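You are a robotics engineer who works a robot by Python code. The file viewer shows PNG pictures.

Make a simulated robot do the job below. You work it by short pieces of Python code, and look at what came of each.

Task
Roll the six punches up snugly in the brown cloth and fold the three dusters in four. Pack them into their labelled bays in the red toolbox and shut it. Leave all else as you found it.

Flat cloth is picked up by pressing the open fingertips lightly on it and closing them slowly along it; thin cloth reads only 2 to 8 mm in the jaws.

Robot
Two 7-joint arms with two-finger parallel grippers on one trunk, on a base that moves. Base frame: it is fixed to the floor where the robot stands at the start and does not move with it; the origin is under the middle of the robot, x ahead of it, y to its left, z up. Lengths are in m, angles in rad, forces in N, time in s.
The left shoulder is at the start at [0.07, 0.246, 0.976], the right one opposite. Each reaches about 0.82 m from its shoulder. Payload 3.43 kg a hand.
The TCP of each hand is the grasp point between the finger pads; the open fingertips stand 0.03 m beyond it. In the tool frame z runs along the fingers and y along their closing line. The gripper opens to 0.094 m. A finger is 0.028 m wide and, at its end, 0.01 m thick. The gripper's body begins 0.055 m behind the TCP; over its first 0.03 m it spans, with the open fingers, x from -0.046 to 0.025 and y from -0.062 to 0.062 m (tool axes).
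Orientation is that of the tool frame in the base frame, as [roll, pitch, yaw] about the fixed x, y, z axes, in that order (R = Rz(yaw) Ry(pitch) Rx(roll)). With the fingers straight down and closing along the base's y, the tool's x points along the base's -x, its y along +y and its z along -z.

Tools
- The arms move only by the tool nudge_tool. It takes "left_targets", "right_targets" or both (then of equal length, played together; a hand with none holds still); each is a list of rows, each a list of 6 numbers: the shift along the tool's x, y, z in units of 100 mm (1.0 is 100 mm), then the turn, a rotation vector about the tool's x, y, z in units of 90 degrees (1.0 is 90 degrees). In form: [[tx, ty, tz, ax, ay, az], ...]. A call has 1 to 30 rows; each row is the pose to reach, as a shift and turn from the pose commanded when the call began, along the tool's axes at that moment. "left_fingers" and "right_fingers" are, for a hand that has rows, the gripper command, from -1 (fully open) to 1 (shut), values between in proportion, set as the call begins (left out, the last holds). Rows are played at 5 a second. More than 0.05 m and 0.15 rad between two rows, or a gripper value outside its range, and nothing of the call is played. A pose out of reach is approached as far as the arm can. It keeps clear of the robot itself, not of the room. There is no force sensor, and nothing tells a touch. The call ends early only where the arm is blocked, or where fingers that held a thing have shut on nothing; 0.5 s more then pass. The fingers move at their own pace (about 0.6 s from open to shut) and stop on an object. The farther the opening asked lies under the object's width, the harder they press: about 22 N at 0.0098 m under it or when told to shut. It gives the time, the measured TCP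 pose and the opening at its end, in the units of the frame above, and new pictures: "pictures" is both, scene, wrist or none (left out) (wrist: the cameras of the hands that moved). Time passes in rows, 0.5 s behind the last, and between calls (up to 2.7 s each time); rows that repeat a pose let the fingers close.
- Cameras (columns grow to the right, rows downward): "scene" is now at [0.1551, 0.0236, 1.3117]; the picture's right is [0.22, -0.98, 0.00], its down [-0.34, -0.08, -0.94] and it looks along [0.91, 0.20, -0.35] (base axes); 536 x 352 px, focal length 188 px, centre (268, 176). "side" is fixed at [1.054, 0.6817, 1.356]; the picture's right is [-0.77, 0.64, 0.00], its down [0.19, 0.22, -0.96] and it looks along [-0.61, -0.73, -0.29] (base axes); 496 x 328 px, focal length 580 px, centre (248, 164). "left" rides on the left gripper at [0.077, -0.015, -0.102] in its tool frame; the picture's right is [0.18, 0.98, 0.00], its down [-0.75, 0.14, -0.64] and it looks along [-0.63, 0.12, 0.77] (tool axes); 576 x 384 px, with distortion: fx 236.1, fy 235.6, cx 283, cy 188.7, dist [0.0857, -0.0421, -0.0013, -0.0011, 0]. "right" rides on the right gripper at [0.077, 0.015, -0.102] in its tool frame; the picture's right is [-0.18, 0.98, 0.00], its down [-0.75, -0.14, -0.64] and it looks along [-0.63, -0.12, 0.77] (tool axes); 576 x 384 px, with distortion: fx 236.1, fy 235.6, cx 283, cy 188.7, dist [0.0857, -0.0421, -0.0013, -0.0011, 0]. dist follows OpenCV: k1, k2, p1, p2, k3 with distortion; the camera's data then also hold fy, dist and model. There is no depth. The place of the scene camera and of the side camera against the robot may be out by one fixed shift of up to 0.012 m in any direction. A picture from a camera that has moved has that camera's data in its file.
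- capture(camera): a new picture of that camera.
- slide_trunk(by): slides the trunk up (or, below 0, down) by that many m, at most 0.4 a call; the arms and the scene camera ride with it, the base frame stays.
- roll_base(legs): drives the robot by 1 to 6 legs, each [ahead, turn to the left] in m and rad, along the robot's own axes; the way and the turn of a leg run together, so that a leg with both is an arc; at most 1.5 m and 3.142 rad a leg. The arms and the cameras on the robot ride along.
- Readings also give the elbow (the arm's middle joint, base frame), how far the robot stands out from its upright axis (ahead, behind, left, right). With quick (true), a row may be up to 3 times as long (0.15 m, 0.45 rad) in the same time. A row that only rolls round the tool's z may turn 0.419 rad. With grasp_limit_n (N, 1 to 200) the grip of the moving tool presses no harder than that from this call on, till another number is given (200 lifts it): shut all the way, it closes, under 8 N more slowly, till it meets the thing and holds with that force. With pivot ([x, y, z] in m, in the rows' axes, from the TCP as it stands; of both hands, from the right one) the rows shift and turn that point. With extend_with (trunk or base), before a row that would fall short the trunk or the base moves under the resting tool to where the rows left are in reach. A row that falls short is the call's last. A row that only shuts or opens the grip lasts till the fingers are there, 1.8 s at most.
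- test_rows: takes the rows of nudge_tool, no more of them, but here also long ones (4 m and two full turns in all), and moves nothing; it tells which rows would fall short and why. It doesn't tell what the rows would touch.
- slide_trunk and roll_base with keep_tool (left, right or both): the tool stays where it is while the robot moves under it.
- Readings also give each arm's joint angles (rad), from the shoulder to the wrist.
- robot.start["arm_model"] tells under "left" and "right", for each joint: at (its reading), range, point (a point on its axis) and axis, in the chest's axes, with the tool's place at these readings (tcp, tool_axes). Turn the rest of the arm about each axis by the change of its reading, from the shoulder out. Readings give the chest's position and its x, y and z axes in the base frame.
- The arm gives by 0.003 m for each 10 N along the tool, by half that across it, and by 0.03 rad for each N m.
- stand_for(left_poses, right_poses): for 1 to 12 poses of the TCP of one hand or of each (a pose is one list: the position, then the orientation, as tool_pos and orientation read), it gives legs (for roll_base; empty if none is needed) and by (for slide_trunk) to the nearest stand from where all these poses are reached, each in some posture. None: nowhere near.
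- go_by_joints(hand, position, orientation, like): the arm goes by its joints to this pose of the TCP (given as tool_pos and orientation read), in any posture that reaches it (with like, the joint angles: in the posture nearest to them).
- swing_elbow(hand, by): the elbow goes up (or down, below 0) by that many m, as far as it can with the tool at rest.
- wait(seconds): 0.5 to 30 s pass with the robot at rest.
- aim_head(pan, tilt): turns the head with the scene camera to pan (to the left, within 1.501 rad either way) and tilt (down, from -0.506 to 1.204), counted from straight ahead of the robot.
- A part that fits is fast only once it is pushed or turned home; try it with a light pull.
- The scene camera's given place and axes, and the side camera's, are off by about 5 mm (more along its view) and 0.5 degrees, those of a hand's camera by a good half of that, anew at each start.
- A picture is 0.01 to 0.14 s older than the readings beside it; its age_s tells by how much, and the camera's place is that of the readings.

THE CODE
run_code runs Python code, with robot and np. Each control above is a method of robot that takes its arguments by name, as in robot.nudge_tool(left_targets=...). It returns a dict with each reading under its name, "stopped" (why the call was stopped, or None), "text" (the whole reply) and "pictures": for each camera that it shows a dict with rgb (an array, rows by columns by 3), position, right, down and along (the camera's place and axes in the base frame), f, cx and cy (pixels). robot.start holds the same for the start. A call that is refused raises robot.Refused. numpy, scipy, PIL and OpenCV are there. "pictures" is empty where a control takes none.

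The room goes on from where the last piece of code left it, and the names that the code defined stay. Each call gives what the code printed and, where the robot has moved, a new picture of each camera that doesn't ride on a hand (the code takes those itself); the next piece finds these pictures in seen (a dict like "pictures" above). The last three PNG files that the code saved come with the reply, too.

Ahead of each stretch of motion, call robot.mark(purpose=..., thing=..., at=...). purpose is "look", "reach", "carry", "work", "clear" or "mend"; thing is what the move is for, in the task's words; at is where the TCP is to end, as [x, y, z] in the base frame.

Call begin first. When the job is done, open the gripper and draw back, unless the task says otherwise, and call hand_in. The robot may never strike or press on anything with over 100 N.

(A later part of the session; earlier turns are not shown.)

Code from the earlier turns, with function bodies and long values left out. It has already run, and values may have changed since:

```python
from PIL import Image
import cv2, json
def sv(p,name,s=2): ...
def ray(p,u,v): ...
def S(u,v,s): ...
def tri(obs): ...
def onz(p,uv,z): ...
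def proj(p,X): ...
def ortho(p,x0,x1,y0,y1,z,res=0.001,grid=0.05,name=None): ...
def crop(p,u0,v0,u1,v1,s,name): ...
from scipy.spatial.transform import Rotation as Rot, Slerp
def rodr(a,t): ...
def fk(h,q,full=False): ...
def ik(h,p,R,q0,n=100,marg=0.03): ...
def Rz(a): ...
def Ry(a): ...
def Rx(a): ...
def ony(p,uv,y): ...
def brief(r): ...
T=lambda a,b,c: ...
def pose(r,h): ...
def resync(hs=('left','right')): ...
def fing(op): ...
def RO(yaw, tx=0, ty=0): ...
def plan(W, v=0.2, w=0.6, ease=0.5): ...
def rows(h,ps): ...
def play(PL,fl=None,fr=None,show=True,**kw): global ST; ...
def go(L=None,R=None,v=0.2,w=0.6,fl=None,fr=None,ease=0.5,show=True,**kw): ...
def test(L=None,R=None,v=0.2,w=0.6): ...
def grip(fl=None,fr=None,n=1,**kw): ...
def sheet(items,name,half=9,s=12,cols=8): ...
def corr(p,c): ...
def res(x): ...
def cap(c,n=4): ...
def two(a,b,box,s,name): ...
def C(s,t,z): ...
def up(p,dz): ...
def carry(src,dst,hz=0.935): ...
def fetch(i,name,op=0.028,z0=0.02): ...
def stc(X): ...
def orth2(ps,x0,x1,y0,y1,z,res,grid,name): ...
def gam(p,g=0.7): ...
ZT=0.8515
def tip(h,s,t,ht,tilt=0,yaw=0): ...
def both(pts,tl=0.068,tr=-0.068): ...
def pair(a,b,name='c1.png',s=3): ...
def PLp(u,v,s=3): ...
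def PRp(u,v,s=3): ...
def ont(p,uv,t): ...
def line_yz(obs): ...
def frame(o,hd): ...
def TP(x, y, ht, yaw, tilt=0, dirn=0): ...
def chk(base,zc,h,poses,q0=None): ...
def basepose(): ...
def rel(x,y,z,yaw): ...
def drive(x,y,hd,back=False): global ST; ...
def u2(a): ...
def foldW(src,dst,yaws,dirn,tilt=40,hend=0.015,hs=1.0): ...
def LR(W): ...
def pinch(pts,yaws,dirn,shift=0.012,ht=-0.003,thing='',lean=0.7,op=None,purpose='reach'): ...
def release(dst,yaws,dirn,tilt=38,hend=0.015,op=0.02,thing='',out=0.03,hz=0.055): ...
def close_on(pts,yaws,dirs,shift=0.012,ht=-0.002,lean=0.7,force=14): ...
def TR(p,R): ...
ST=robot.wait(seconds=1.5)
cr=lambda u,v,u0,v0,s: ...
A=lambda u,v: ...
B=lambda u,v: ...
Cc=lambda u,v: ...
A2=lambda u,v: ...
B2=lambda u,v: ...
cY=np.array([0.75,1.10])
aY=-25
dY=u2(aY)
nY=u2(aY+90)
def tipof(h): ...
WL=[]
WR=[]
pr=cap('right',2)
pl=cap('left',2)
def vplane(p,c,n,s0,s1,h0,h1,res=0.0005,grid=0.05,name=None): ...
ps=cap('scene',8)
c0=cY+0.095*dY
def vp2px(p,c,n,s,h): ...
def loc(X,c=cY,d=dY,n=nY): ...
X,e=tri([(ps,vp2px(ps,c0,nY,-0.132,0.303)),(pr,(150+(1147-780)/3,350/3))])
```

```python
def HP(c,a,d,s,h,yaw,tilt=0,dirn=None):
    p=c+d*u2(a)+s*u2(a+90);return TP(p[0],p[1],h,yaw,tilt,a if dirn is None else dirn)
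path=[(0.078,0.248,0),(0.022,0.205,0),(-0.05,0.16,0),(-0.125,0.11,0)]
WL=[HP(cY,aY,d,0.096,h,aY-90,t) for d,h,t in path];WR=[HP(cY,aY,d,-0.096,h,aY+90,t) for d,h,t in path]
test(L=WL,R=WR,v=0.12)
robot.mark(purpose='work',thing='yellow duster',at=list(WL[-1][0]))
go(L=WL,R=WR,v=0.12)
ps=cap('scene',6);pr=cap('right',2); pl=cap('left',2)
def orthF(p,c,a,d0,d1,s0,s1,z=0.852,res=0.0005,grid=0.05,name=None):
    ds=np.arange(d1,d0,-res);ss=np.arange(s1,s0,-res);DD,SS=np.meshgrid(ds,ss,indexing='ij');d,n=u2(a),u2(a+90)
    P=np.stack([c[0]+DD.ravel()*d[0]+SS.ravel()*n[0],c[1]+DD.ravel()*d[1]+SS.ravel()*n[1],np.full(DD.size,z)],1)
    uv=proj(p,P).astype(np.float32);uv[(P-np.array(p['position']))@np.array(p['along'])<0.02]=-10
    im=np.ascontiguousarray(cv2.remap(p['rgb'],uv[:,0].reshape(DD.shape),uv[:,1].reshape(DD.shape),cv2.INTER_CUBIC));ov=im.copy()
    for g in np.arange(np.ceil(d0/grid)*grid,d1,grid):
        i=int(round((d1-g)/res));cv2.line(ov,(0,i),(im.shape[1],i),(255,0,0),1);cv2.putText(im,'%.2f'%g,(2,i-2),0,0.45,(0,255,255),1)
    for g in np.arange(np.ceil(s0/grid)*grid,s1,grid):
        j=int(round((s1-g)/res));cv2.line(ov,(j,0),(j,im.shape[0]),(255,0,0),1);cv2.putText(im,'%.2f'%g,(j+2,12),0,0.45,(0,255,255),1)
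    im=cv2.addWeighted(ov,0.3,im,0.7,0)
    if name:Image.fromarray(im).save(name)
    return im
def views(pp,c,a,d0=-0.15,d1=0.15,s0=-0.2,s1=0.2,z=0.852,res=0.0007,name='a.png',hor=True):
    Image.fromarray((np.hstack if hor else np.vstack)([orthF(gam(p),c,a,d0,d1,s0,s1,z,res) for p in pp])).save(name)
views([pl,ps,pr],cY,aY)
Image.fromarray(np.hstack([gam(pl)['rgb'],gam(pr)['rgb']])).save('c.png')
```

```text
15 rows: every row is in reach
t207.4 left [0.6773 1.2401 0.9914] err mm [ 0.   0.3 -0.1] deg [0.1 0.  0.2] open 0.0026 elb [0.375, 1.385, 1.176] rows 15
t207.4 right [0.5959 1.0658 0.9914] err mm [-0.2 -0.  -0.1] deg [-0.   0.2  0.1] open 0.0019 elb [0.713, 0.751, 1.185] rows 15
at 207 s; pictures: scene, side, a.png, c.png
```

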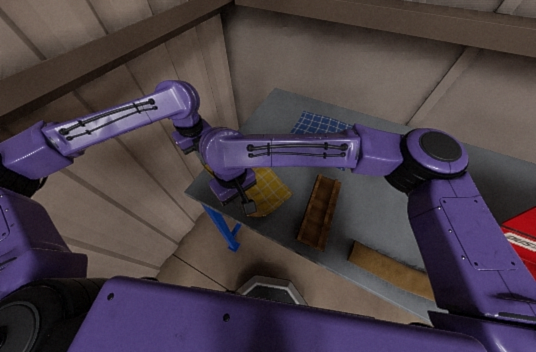

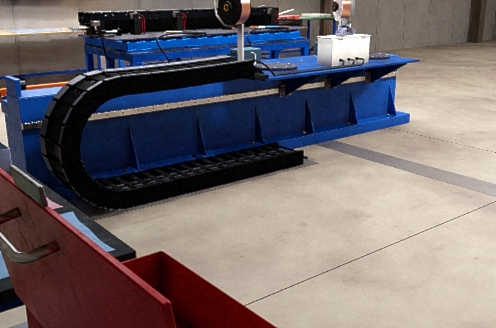

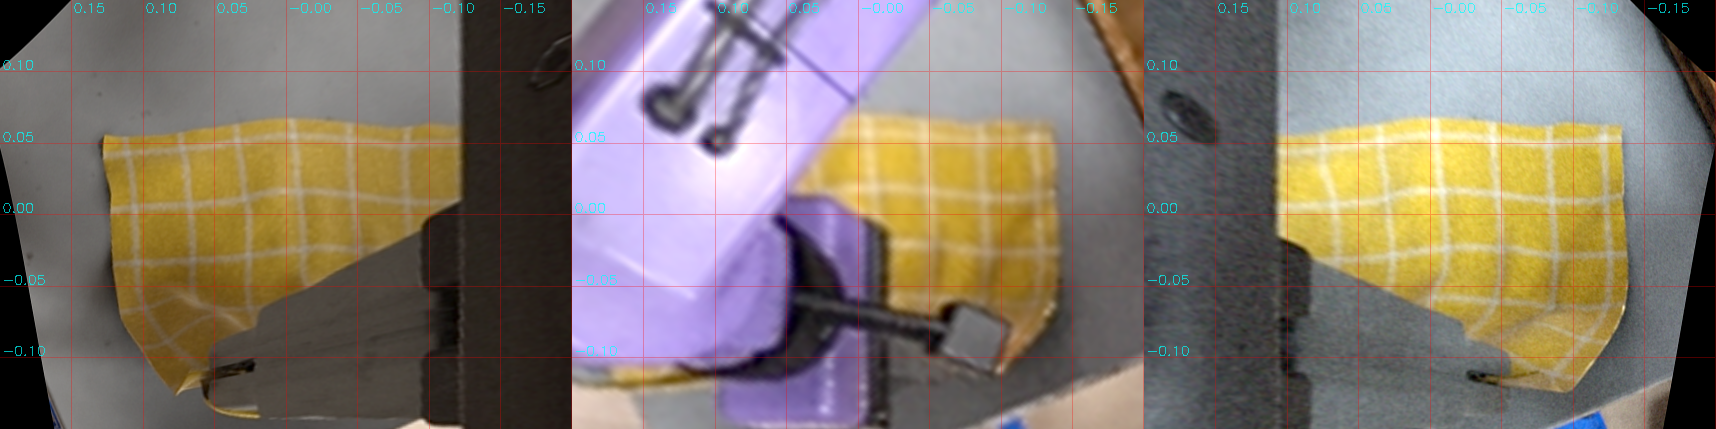

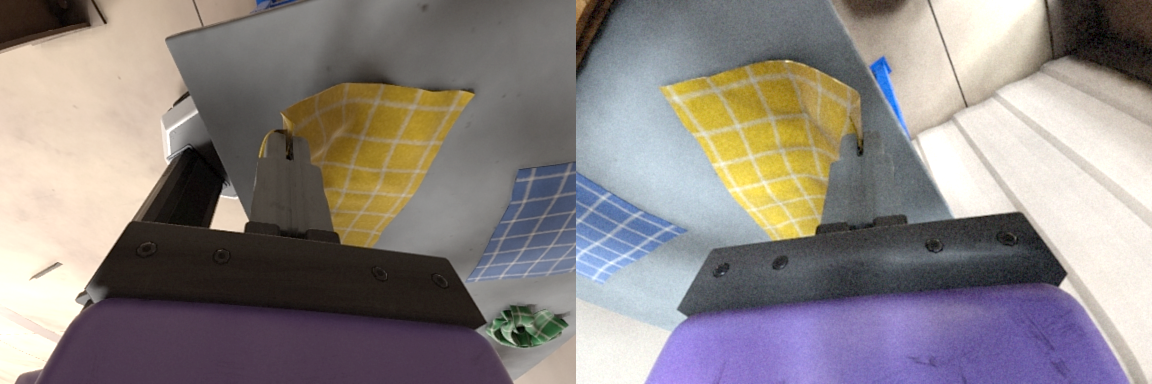

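```python
path=[(-0.09,0.10,6),(-0.04,0.088,17),(0.0,0.058,29),(0.022,0.03,37),(0.03,0.012,40)]
WL=[HP(cY,aY,d-0.004*t/40,0.096,h,aY-90,t) for d,h,t in path];WR=[HP(cY,aY,d+0.002*t/40,-0.097,h,aY+90,t) for d,h,t in path]
test(L=WL,R=WR,v=0.12)
```

```text
12 rows: left hand would fall short: row 10, 11, 12 (row 10: the arm is stretched; short by 0.011 m and 0.035 rad; no clear posture reaches the last pose from here; it does with the base 0.1 m ahead and 0.0 to the left; it does with the tool turned by [0.105, -0.454, -0.244] rad about the base axes; with extend_with the robot looks for a place from which the rows are in reach)
at 207 s; pictures: scene, side
```

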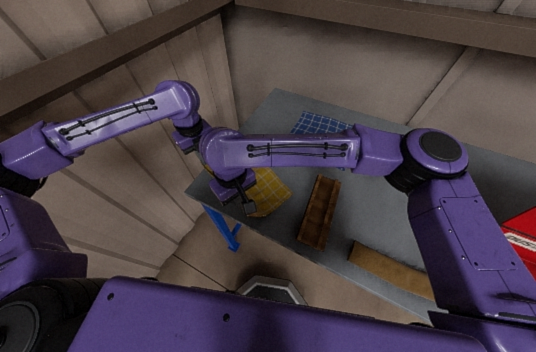

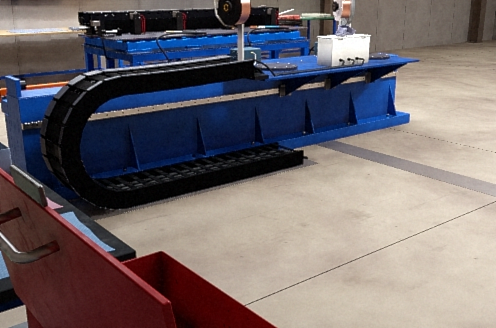

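```python
WL=[HP(cY,aY,d-0.004*t/40,0.096,h,aY-90,t*0.7) for d,h,t in path];WR=[HP(cY,aY,d+0.002*t/40,-0.097,h,aY+90,t*0.7) for d,h,t in path]
test(L=WL,R=WR,v=0.12)
robot.mark(purpose='work',thing='yellow duster',at=list(WL[-1][0]))
go(L=WL,R=WR,v=0.12)
ps=cap('scene',6);pr=cap('right',2); pl=cap('left',2)
views([pl,ps,pr],cY,aY)
pair(pl,pr,'c.png')
```

```text
12 rows: every row is in reach
t210.2 left [0.8266 1.1695 0.8905] err mm [-0.3 -0.6  0.5] deg [-0.  -0.3 -0.1] open 0.0026 elb [0.581, 1.174, 1.129] rows 12
t210.2 right [0.7506 0.992  0.8902] err mm [-0.2 -0.6  0.2] deg [ 0.1 -0.1  0. ] open 0.0019 elb [0.725, 0.636, 1.073] rows 12
at 210 s; pictures: scene, side, a.png, c.png
```

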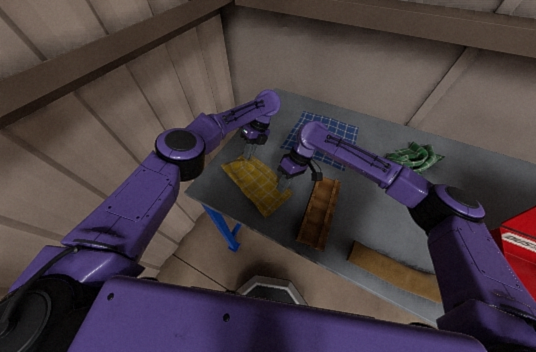

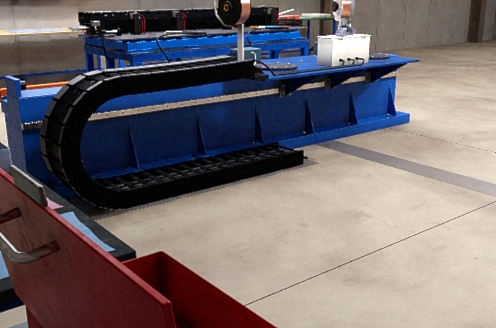

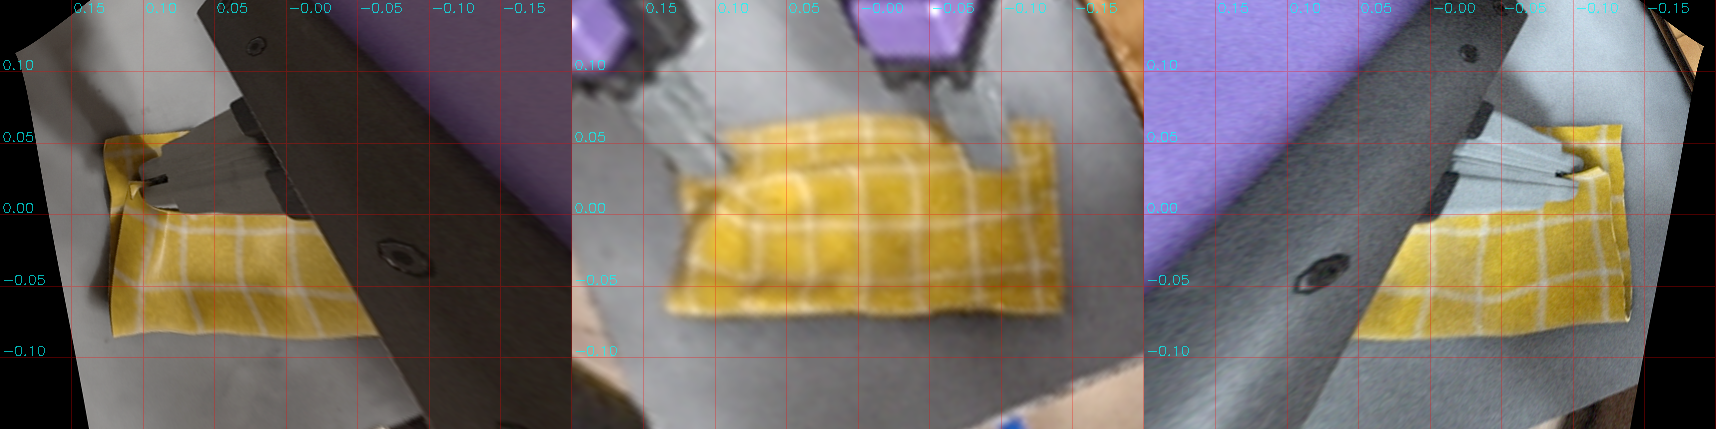

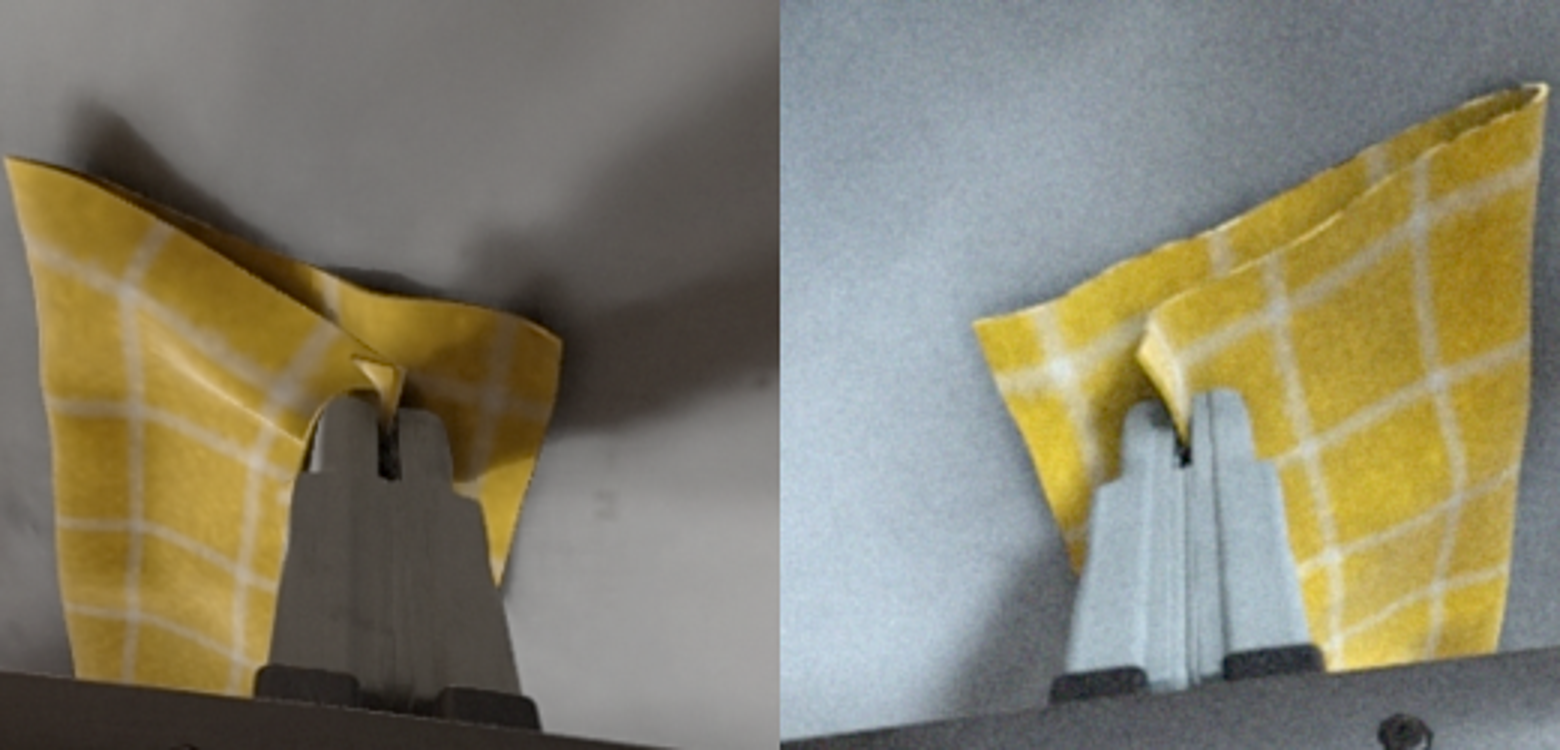

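```python
relL=[HP(cY,aY,0.040,0.096,0.011,aY-90,22),HP(cY,aY,0.060,0.096,0.008,aY-90,12),HP(cY,aY,0.074,0.096,0.010,aY-90,5),HP(cY,aY,0.07,0.096,0.045,aY-85,0)]
relR=[HP(cY,aY,0.044,-0.097,0.011,aY+90,22),HP(cY,aY,0.062,-0.097,0.008,aY+90,12),HP(cY,aY,0.076,-0.097,0.010,aY+90,5),HP(cY,aY,0.078,-0.097,0.045,aY+95,0)]
midL=[HP(cY,aY,-0.01,0.085,0.075,aY-50)];midR=[HP(cY,aY,0.075,-0.07,0.075,aY+130)]
preL=[HP(cY,aY,-0.072,0.01,0.04,aY-5),HP(cY,aY,-0.072,0,0.0,aY)];preR=[HP(cY,aY,0.056,-0.01,0.04,aY+175),HP(cY,aY,0.056,0,0.0,aY+180)]
liftL=[HP(cY,aY,-0.072,0,0.14,aY)];liftR=[HP(cY,aY,0.056,0,0.14,aY+180)]
test(L=relL+midL+preL+liftL,R=relR+midR+preR+liftR)
for sgn in (1,-1):
    eL=[HP(cY,aY,-0.072,sgn*0.1,0.012,aY,30,aY+90*sgn)];eR=[HP(cY,aY,0.056,sgn*0.1,0.012,aY+180,30,aY+90*sgn)]
    test(L=relL+midL+preL+liftL+eL,R=relR+midR+preR+liftR+eR)
```

```text
24 rows: every row is in reach
29 rows: right hand would fall short: row 25, 26, 27, 28, 29 (row 25: joint 2 at its end (1 is at the shoulder); short by 0.031 m and 0.105 rad; no clear posture reaches the last pose from here; with extend_with the robot looks for a place from which the rows are in reach)
29 rows: every row is in reach
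at 210 s; pictures: scene, side
```

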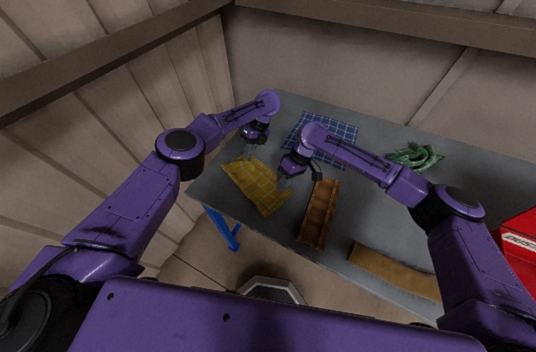

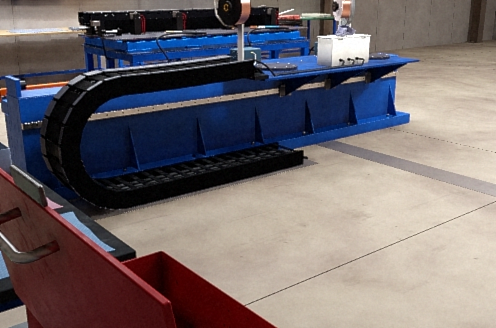

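```python
robot.mark(purpose='work',thing='yellow duster',at=list(HP(cY,aY,0.036,0.096,0.012,aY-90,28)[0]))
go(L=[HP(cY,aY,0.035,0.096,0.012,aY-90,27)],R=[HP(cY,aY,0.037,-0.097,0.012,aY+90,27)],v=0.05,ease=0,show=False)
robot.mark(purpose='clear',thing='yellow duster',at=list(midL[0][0]))
relL[0]=HP(cY,aY,0.045,0.096,0.011,aY-90,22);relR[0]=HP(cY,aY,0.047,-0.097,0.011,aY+90,22)
go(L=relL+midL,R=relR+midR,v=[0.05,0.05,0.06,0.1,0.15],fl=0.014,fr=0.014)
ps=cap('scene',6);pr=cap('right',2); pl=cap('left',2)
views([pl,ps,pr],cY,aY)
Image.fromarray(np.hstack([gam(pl)['rgb'],gam(pr)['rgb']])).save('c.png')
```

```text
t214.2 left [0.7774 1.1807 0.9562] err mm [ 0.5 -0.6 -0.3] deg [0.2 0.1 0. ] open 0.0144 elb [0.481, 1.329, 1.198] rows 13
t214.2 right [0.7883 1.0046 0.9562] err mm [-0.1 -0.3 -0.3] deg [ 0.1 -0.1  0.1] open 0.0141 elb [0.733, 0.674, 1.123] rows 13
at 214 s; pictures: scene, side, a.png, c.png
```

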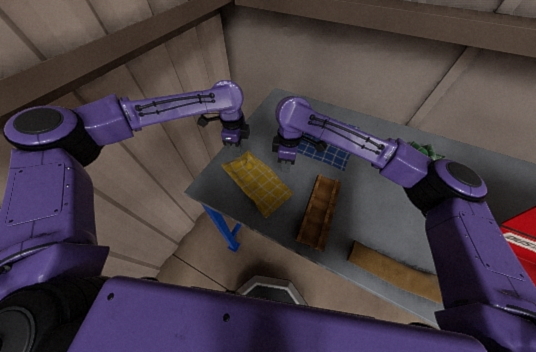

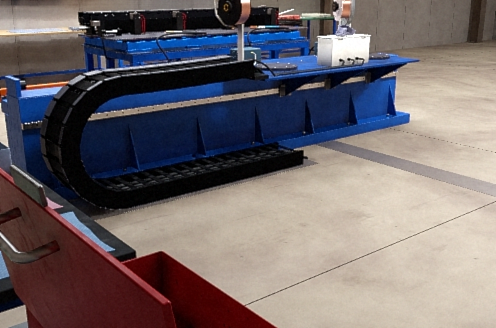

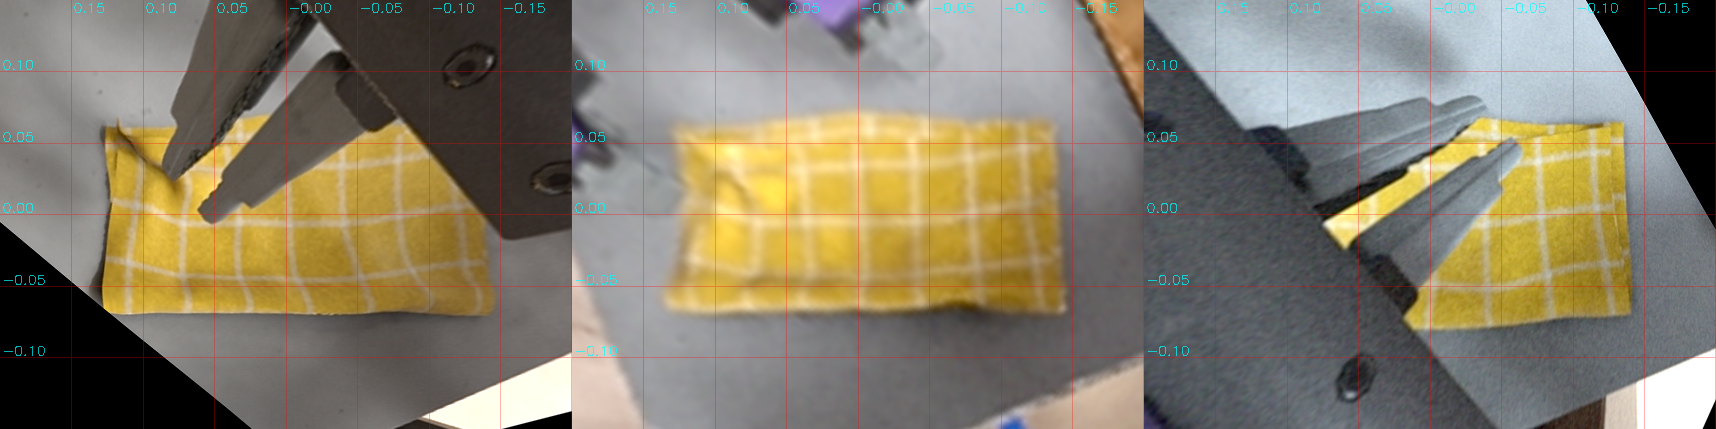

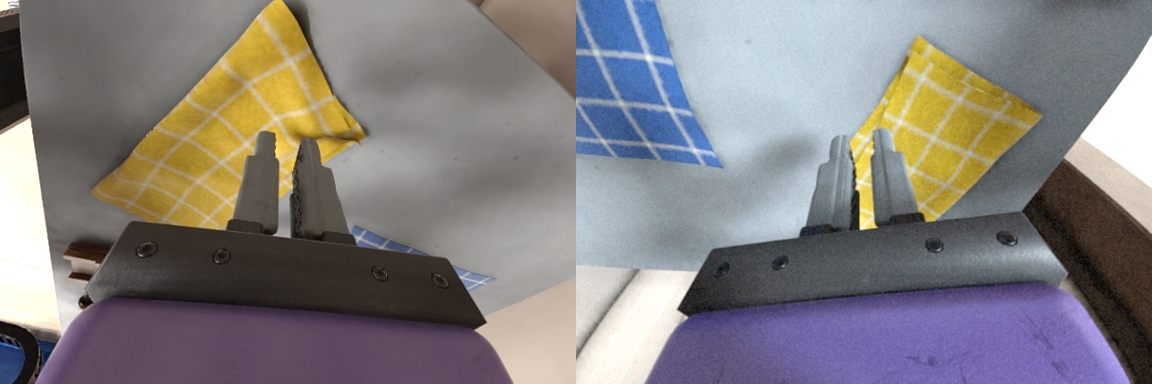

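```python
s0=-0.004
preL=[HP(cY,aY,-0.064,s0,0.035,aY,2,aY+180)];preR=[HP(cY,aY,0.054,s0,0.035,aY+180,5,aY)]
test(L=preL+[HP(cY,aY,-0.064,s0,0.0,aY,2,aY+180)],R=preR+[HP(cY,aY,0.054,s0,0.0,aY+180,5,aY)])
robot.mark(purpose='reach',thing='yellow duster',at=list(HP(cY,aY,-0.064,s0,0,aY)[0]))
go(L=preL,R=preR,fl=0.042,fr=0.042)
ps=cap('scene',6);pr=cap('right',3); pl=cap('left',3)
views([pl,pr],cY,aY,-0.11,0.11,-0.16,0.16,res=0.0004)
Image.fromarray(np.hstack([gam(pl)['rgb'],gam(pr)['rgb']])).save('c.png')
```

```text
12 rows: every row is in reach
t216.8 left [0.6889 1.1237 0.9165] err mm [-0.5 -0.2  0. ] deg [-0.  -0.3 -0.2] open 0.0422 elb [0.452, 1.347, 1.214] rows 10
t216.8 right [0.7995 1.072  0.9163] err mm [-0.1 -0.4 -0.1] deg [ 0.1 -0.1  0.1] open 0.0419 elb [0.704, 0.748, 1.084] rows 10
at 217 s; pictures: scene, side, a.png, c.png
```

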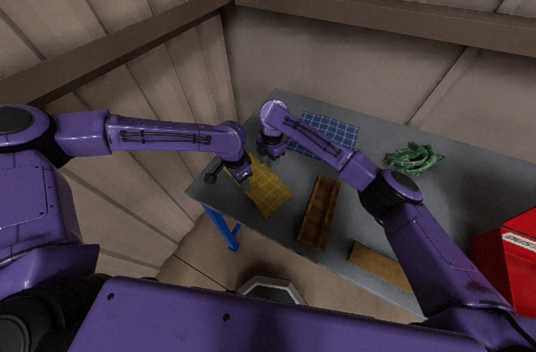

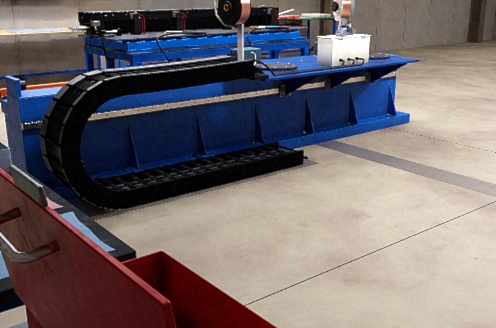

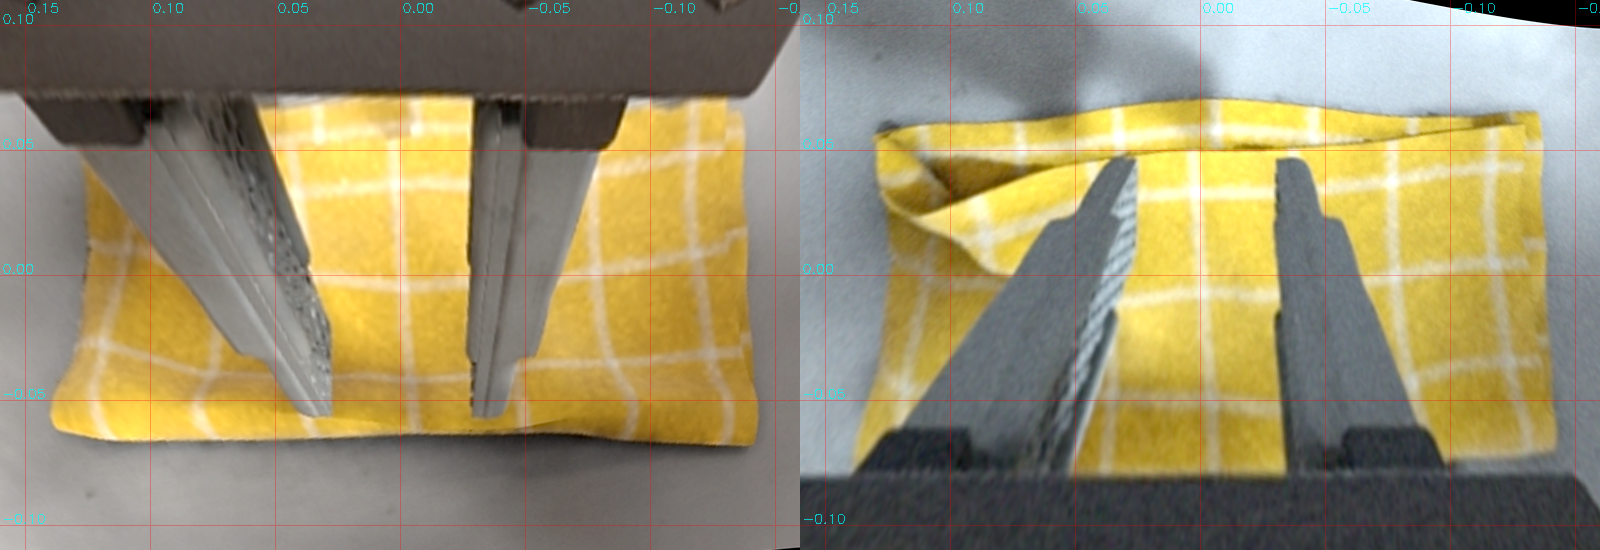

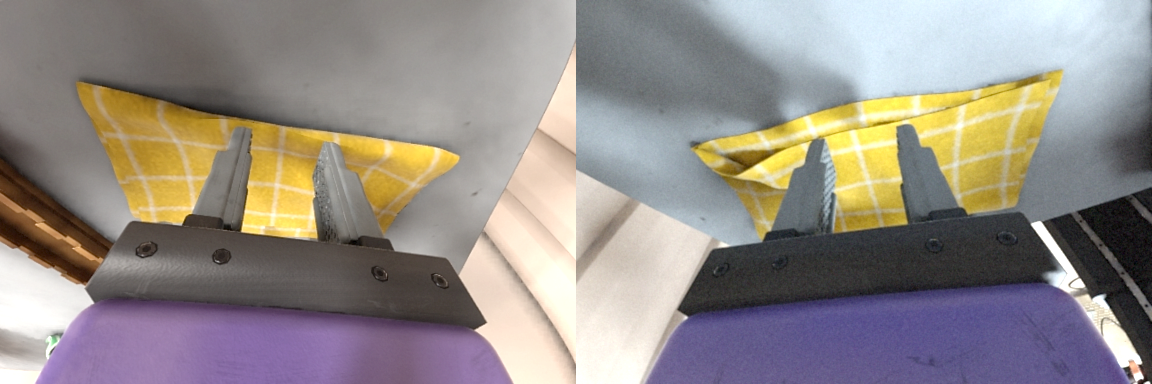

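```python
gL=HP(cY,aY,-0.063,s0,-0.0006,aY,2,aY+180);gR=HP(cY,aY,0.056,s0,-0.001,aY+180,5,aY)
go(L=[gL],R=[gR],v=0.06)
robot.mark(purpose='work',thing='yellow duster',at=list(gL[0]))
grip(0,0,n=1,grasp_limit_n=7.9)
pr=cap('right',3); pl=cap('left',3)
pair(pl,pr,'c.png')
```

```text
t218.3 left [0.6899 1.1229 0.8821] err mm [-0.4 -0.5  1.2] deg [-0.  -0.3 -0.3] open 0.0426 elb [0.46, 1.344, 1.195] rows 6
t218.3 right [0.8005 1.0715 0.883 ] err mm [-0.9 -0.1  2.6] deg [ 0.  -0.2  0.1] open 0.0419 elb [0.699, 0.75, 1.07] rows 6
t221.2 left [0.6898 1.1228 0.8823] err mm [-0.5 -0.6  1.4] deg [-0.  -0.3 -0. ] open 0.0093 elb [0.46, 1.344, 1.196] rows 1
t221.2 right [0.8003 1.0717 0.883 ] err mm [-1.1  0.1  2.6] deg [ 0.1 -0.4  0.2] open 0.0026 elb [0.699, 0.7489, 1.071] rows 1
at 221 s; pictures: scene, side, c.png
```

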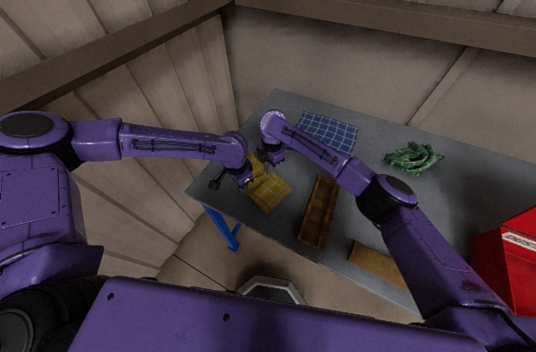

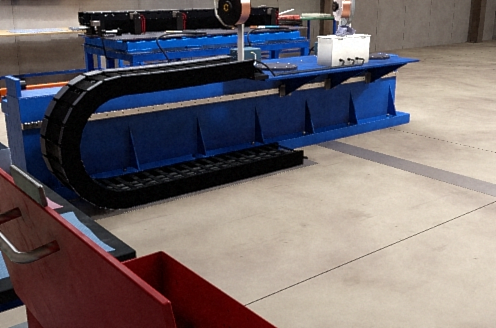

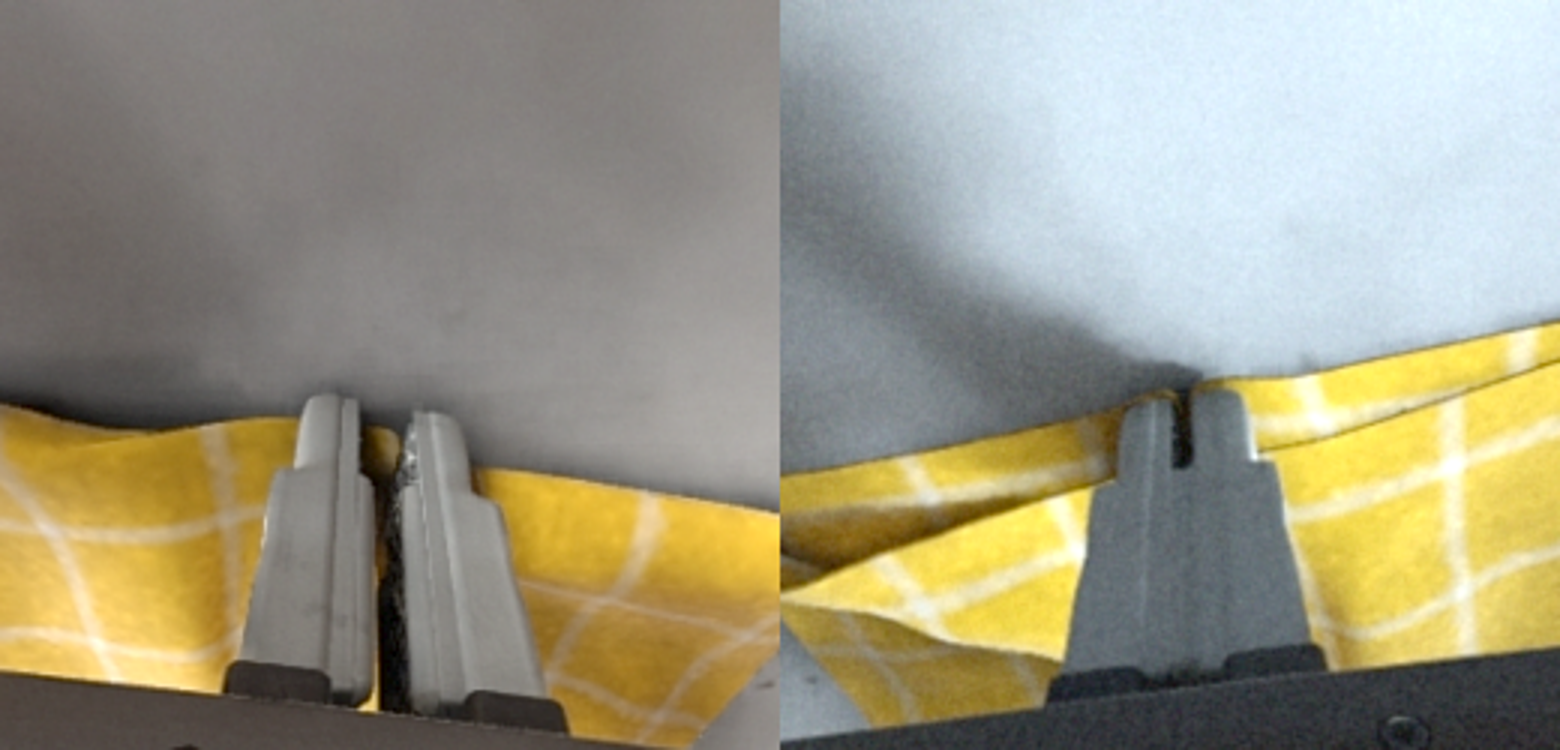

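```python
play({'left':[HP(cY,aY,-0.063,s0,0.0014,aY,2,aY+180)]*2,'right':[HP(cY,aY,0.056,s0,0.0014,aY+180,5,aY)]*2},fl=0,fr=0,grasp_limit_n=14)
robot.mark(purpose='work',thing='yellow duster',at=list(HP(cY,aY,-0.063,s0,0.06,aY)[0]))
go(L=[HP(cY,aY,-0.063,s0+0.02,0.06,aY,2,aY+180)],R=[HP(cY,aY,0.056,s0+0.02,0.06,aY+180,4,aY)],v=0.1)
pr=cap('right',3); pl=cap('left',3)
pair(pl,pr,'c.png')
```

```text
t222.2 left [0.69   1.1228 0.8847] err mm [-0.3 -0.6  1.8] deg [ 0.1  0.2 -0. ] open 0.0064 elb [0.461, 1.343, 1.198] rows 2
t222.2 right [0.8002 1.0715 0.8835] err mm [-1.2 -0.1  0.7] deg [-0.  -0.   0.2] open 0.0026 elb [0.699, 0.7489, 1.071] rows 2
t223.9 left [0.699  1.1412 0.9416] err mm [ 0.3 -0.4  0.1] deg [ 0.1 -0.2 -0. ] open 0.0022 elb [0.443, 1.35, 1.221] rows 6
t223.9 right [0.8094 1.0899 0.9411] err mm [-0.  -0.  -0.3] deg [-0.3  0.1  0.2] open 0.0026 elb [0.697, 0.774, 1.107] rows 6
at 224 s; pictures: scene, side, c.png
```

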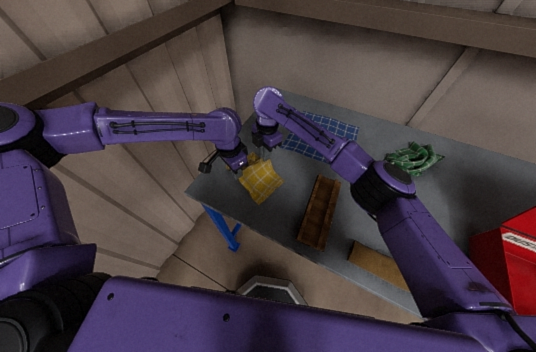

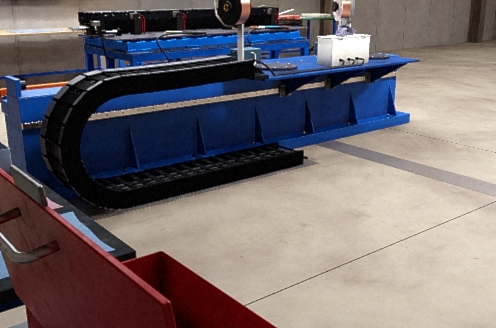

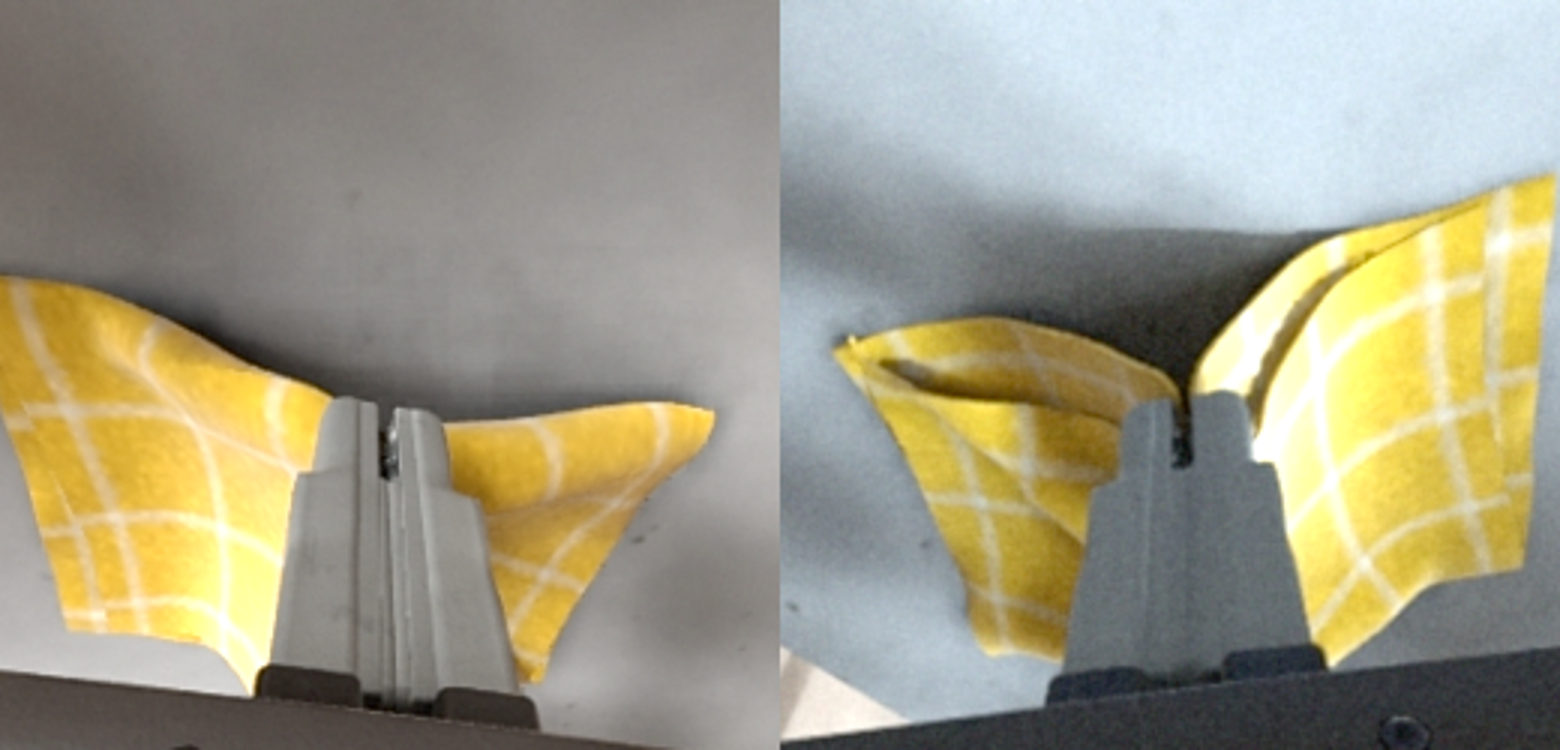

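```python
def P2(s,h,t=0,c=cY,a=aY,dl=-0.063,dr=0.056,lean=(2,4)):
    # two hands on a fold line that runs along heading a; wrists lean by t toward -s, and a little outward
    out=[]
    for d,yaw,ln,dn in((dl,a,lean[0],a+180),(dr,a+180,lean[1],a)):
        p=c+d*u2(a)+s*u2(a+90);R=TP(0,0,0,yaw,ln,dn)[1]
        R=Rot.from_rotvec(np.r_[u2(a),0]*np.radians(t)).as_matrix()@R
        out.append(TR([p[0],p[1],ZT+h],R))
    return out
print(P2(0,0.05,30)[0][1][:,2],u2(aY+90))
a_,b_=P2(0.06,0.135)
lay=[P2(*x) for x in [(0.045,0.108,3),(0.005,0.092,10),(-0.035,0.06,20),(-0.06,0.028,30),(-0.068,0.014,34)]]
test(L=[a_]+[x[0] for x in lay],R=[b_]+[x[1] for x in lay],v=0.12)
robot.mark(purpose='work',thing='yellow duster',at=list(a_[0]))
go(L=[a_],R=[b_],v=0.1)
ps=cap('scene',6);pr=cap('right',3); pl=cap('left',3)
pair(pl,pr,'c.png');crop(gam(ps),200,110,320,230,7,'a.png')
```

```text
[ 0.24281009  0.43812868 -0.86549784] [0.42261826 0.90630779]
15 rows: right hand would fall short: row 5 (row 5: joint 2 at its end (1 is at the shoulder); short by 0.007 m and 0.0 rad; another posture of the arm reaches the last pose; with extend_with the robot looks for a place from which the rows are in reach)
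t225.9 left [0.7175 1.1814 1.0167] err mm [ 0.2 -0.   0.2] deg [ 0.1 -0.2 -0. ] open 0.0022 elb [0.424, 1.354, 1.243] rows 7
t225.9 right [0.8261 1.1273 1.0127] err mm [-1.9 -2.5 -3.7] deg [ 0.2 -0.3 -0. ] open 0.0026 elb [0.648, 0.843, 1.18] rows 7
at 227 s; pictures: scene, side, c.png, a.png
```

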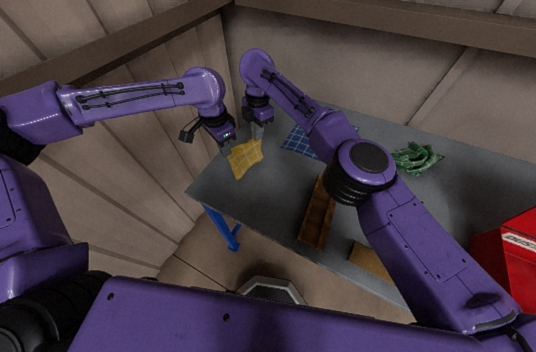

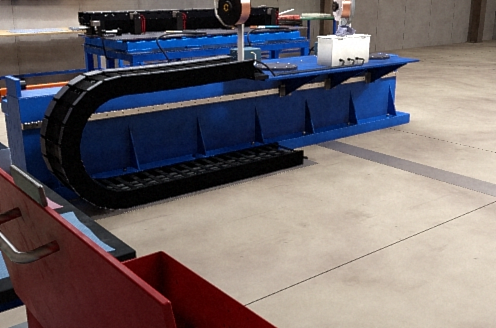

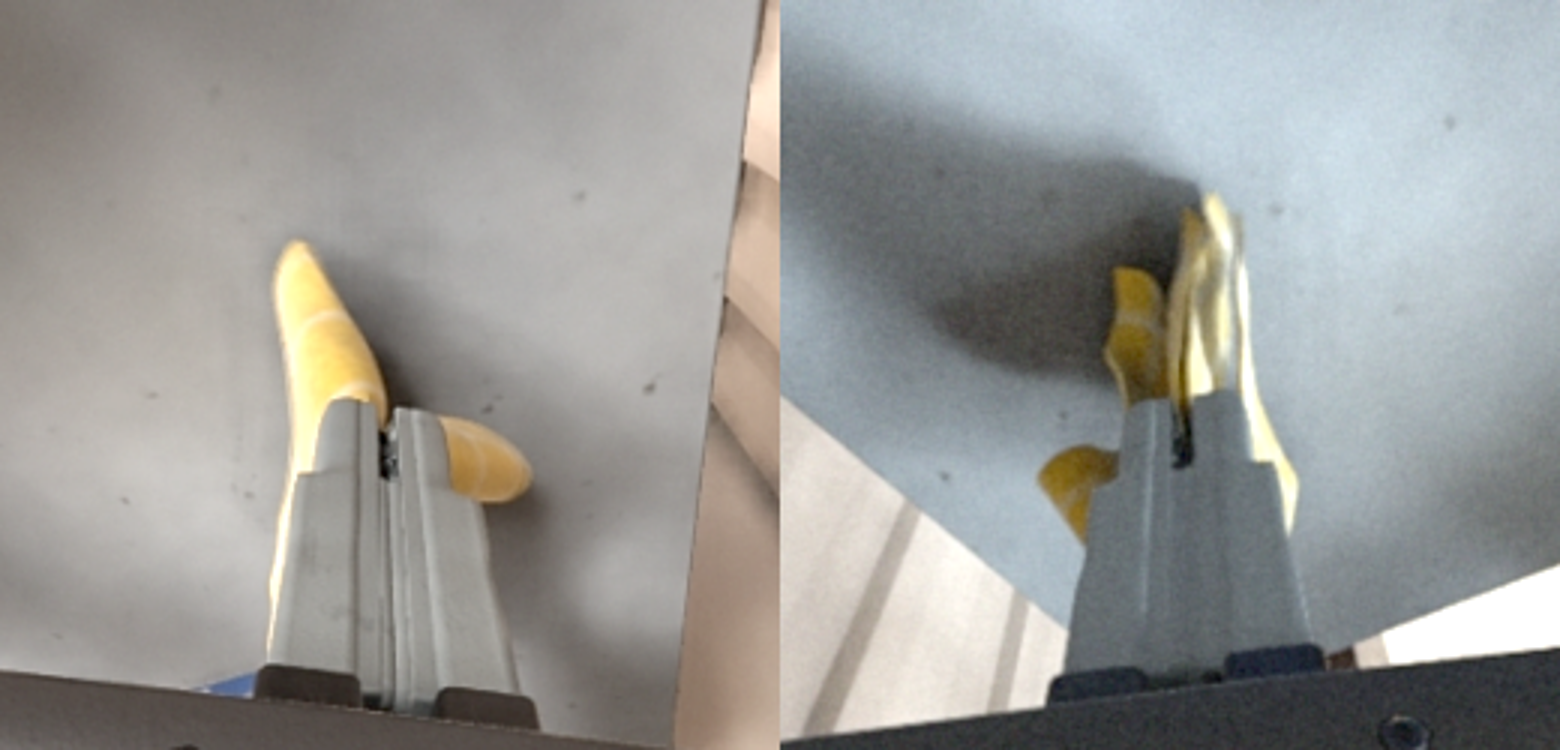

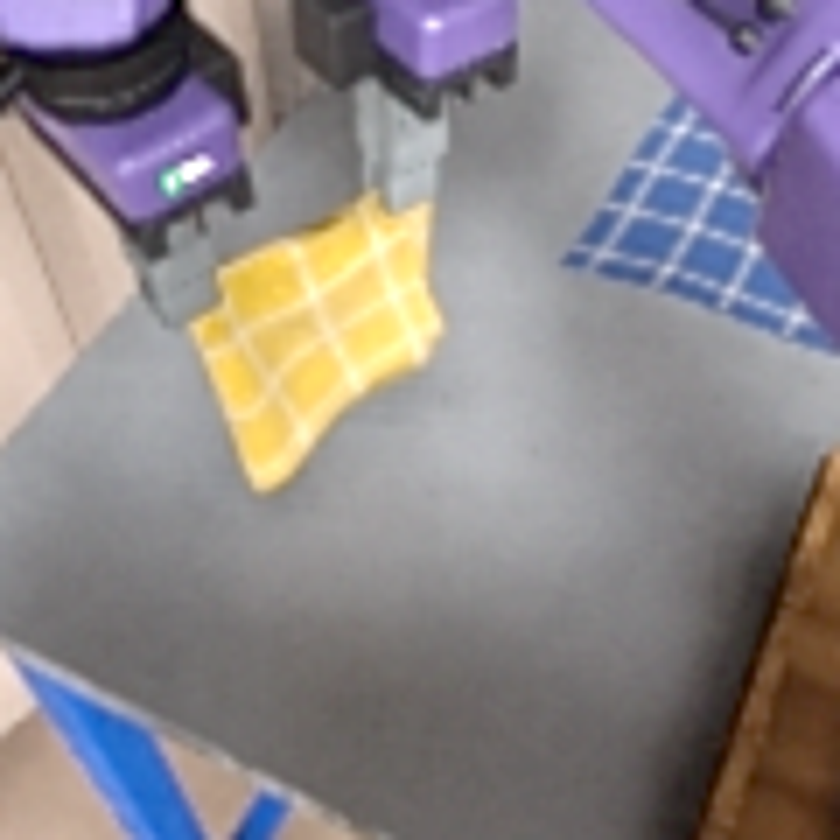

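```python
X,e=tri([(ps,(237.4,180)),(pl,(259,81))]);print(X,e,loc(X))
X,e=tri([(ps,(262.9,157.1)),(pr,(294,65))]);print(X,e,loc(X))
X,e=tri([(pl,(160+528/3,480/3)),(pr,(150+(1040-780)/3,480/3))]);print(X,e,loc(X))
```

```text
[0.7136 1.1545 0.8513] [0.0002, 0.0002] [-0.056   0.034  -0.0002]
[0.8336 1.1093 0.8756] [0.0007, 0.0007] [0.0718 0.0438 0.0241]
[0.7975 1.2158 0.898 ] [0.0037, 0.0037] [-0.0059  0.125   0.0465]
at 227 s; pictures: none, as the robot has not moved
```

```python
lay=[P2(*x) for x in [(0.012,0.122,2),(-0.028,0.10,8),(-0.066,0.062,19),(-0.088,0.028,29),(-0.096,0.014,33)]]
resync(['right'])
test(L=[x[0] for x in lay],R=[x[1] for x in lay],v=0.12)
robot.mark(purpose='work',thing='yellow duster',at=list(lay[-1][0][0]))
go(L=[x[0] for x in lay],R=[x[1] for x in lay],v=0.12)
ps=cap('scene',6);pr=cap('right',3); pl=cap('left',3)
views([pl,ps,pr],cY,aY,-0.13,0.13,-0.2,0.12,res=0.0006)
pair(pl,pr,'c.png')
```

```text
12 rows: every row is in reach
t230.5 left [0.6446 1.0246 0.8904] err mm [ 0.1 -0.7 -0.2] deg [-0.1  0.   0.1] open 0.0022 elb [0.559, 1.19, 1.264] rows 12
t230.5 right [0.7547 0.9729 0.891 ] err mm [-0.5 -0.8  0.4] deg [-0.1  0.4  0.1] open 0.0026 elb [0.717, 0.542, 1.102] rows 12
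at 231 s; pictures: scene, side, a.png, c.png
```

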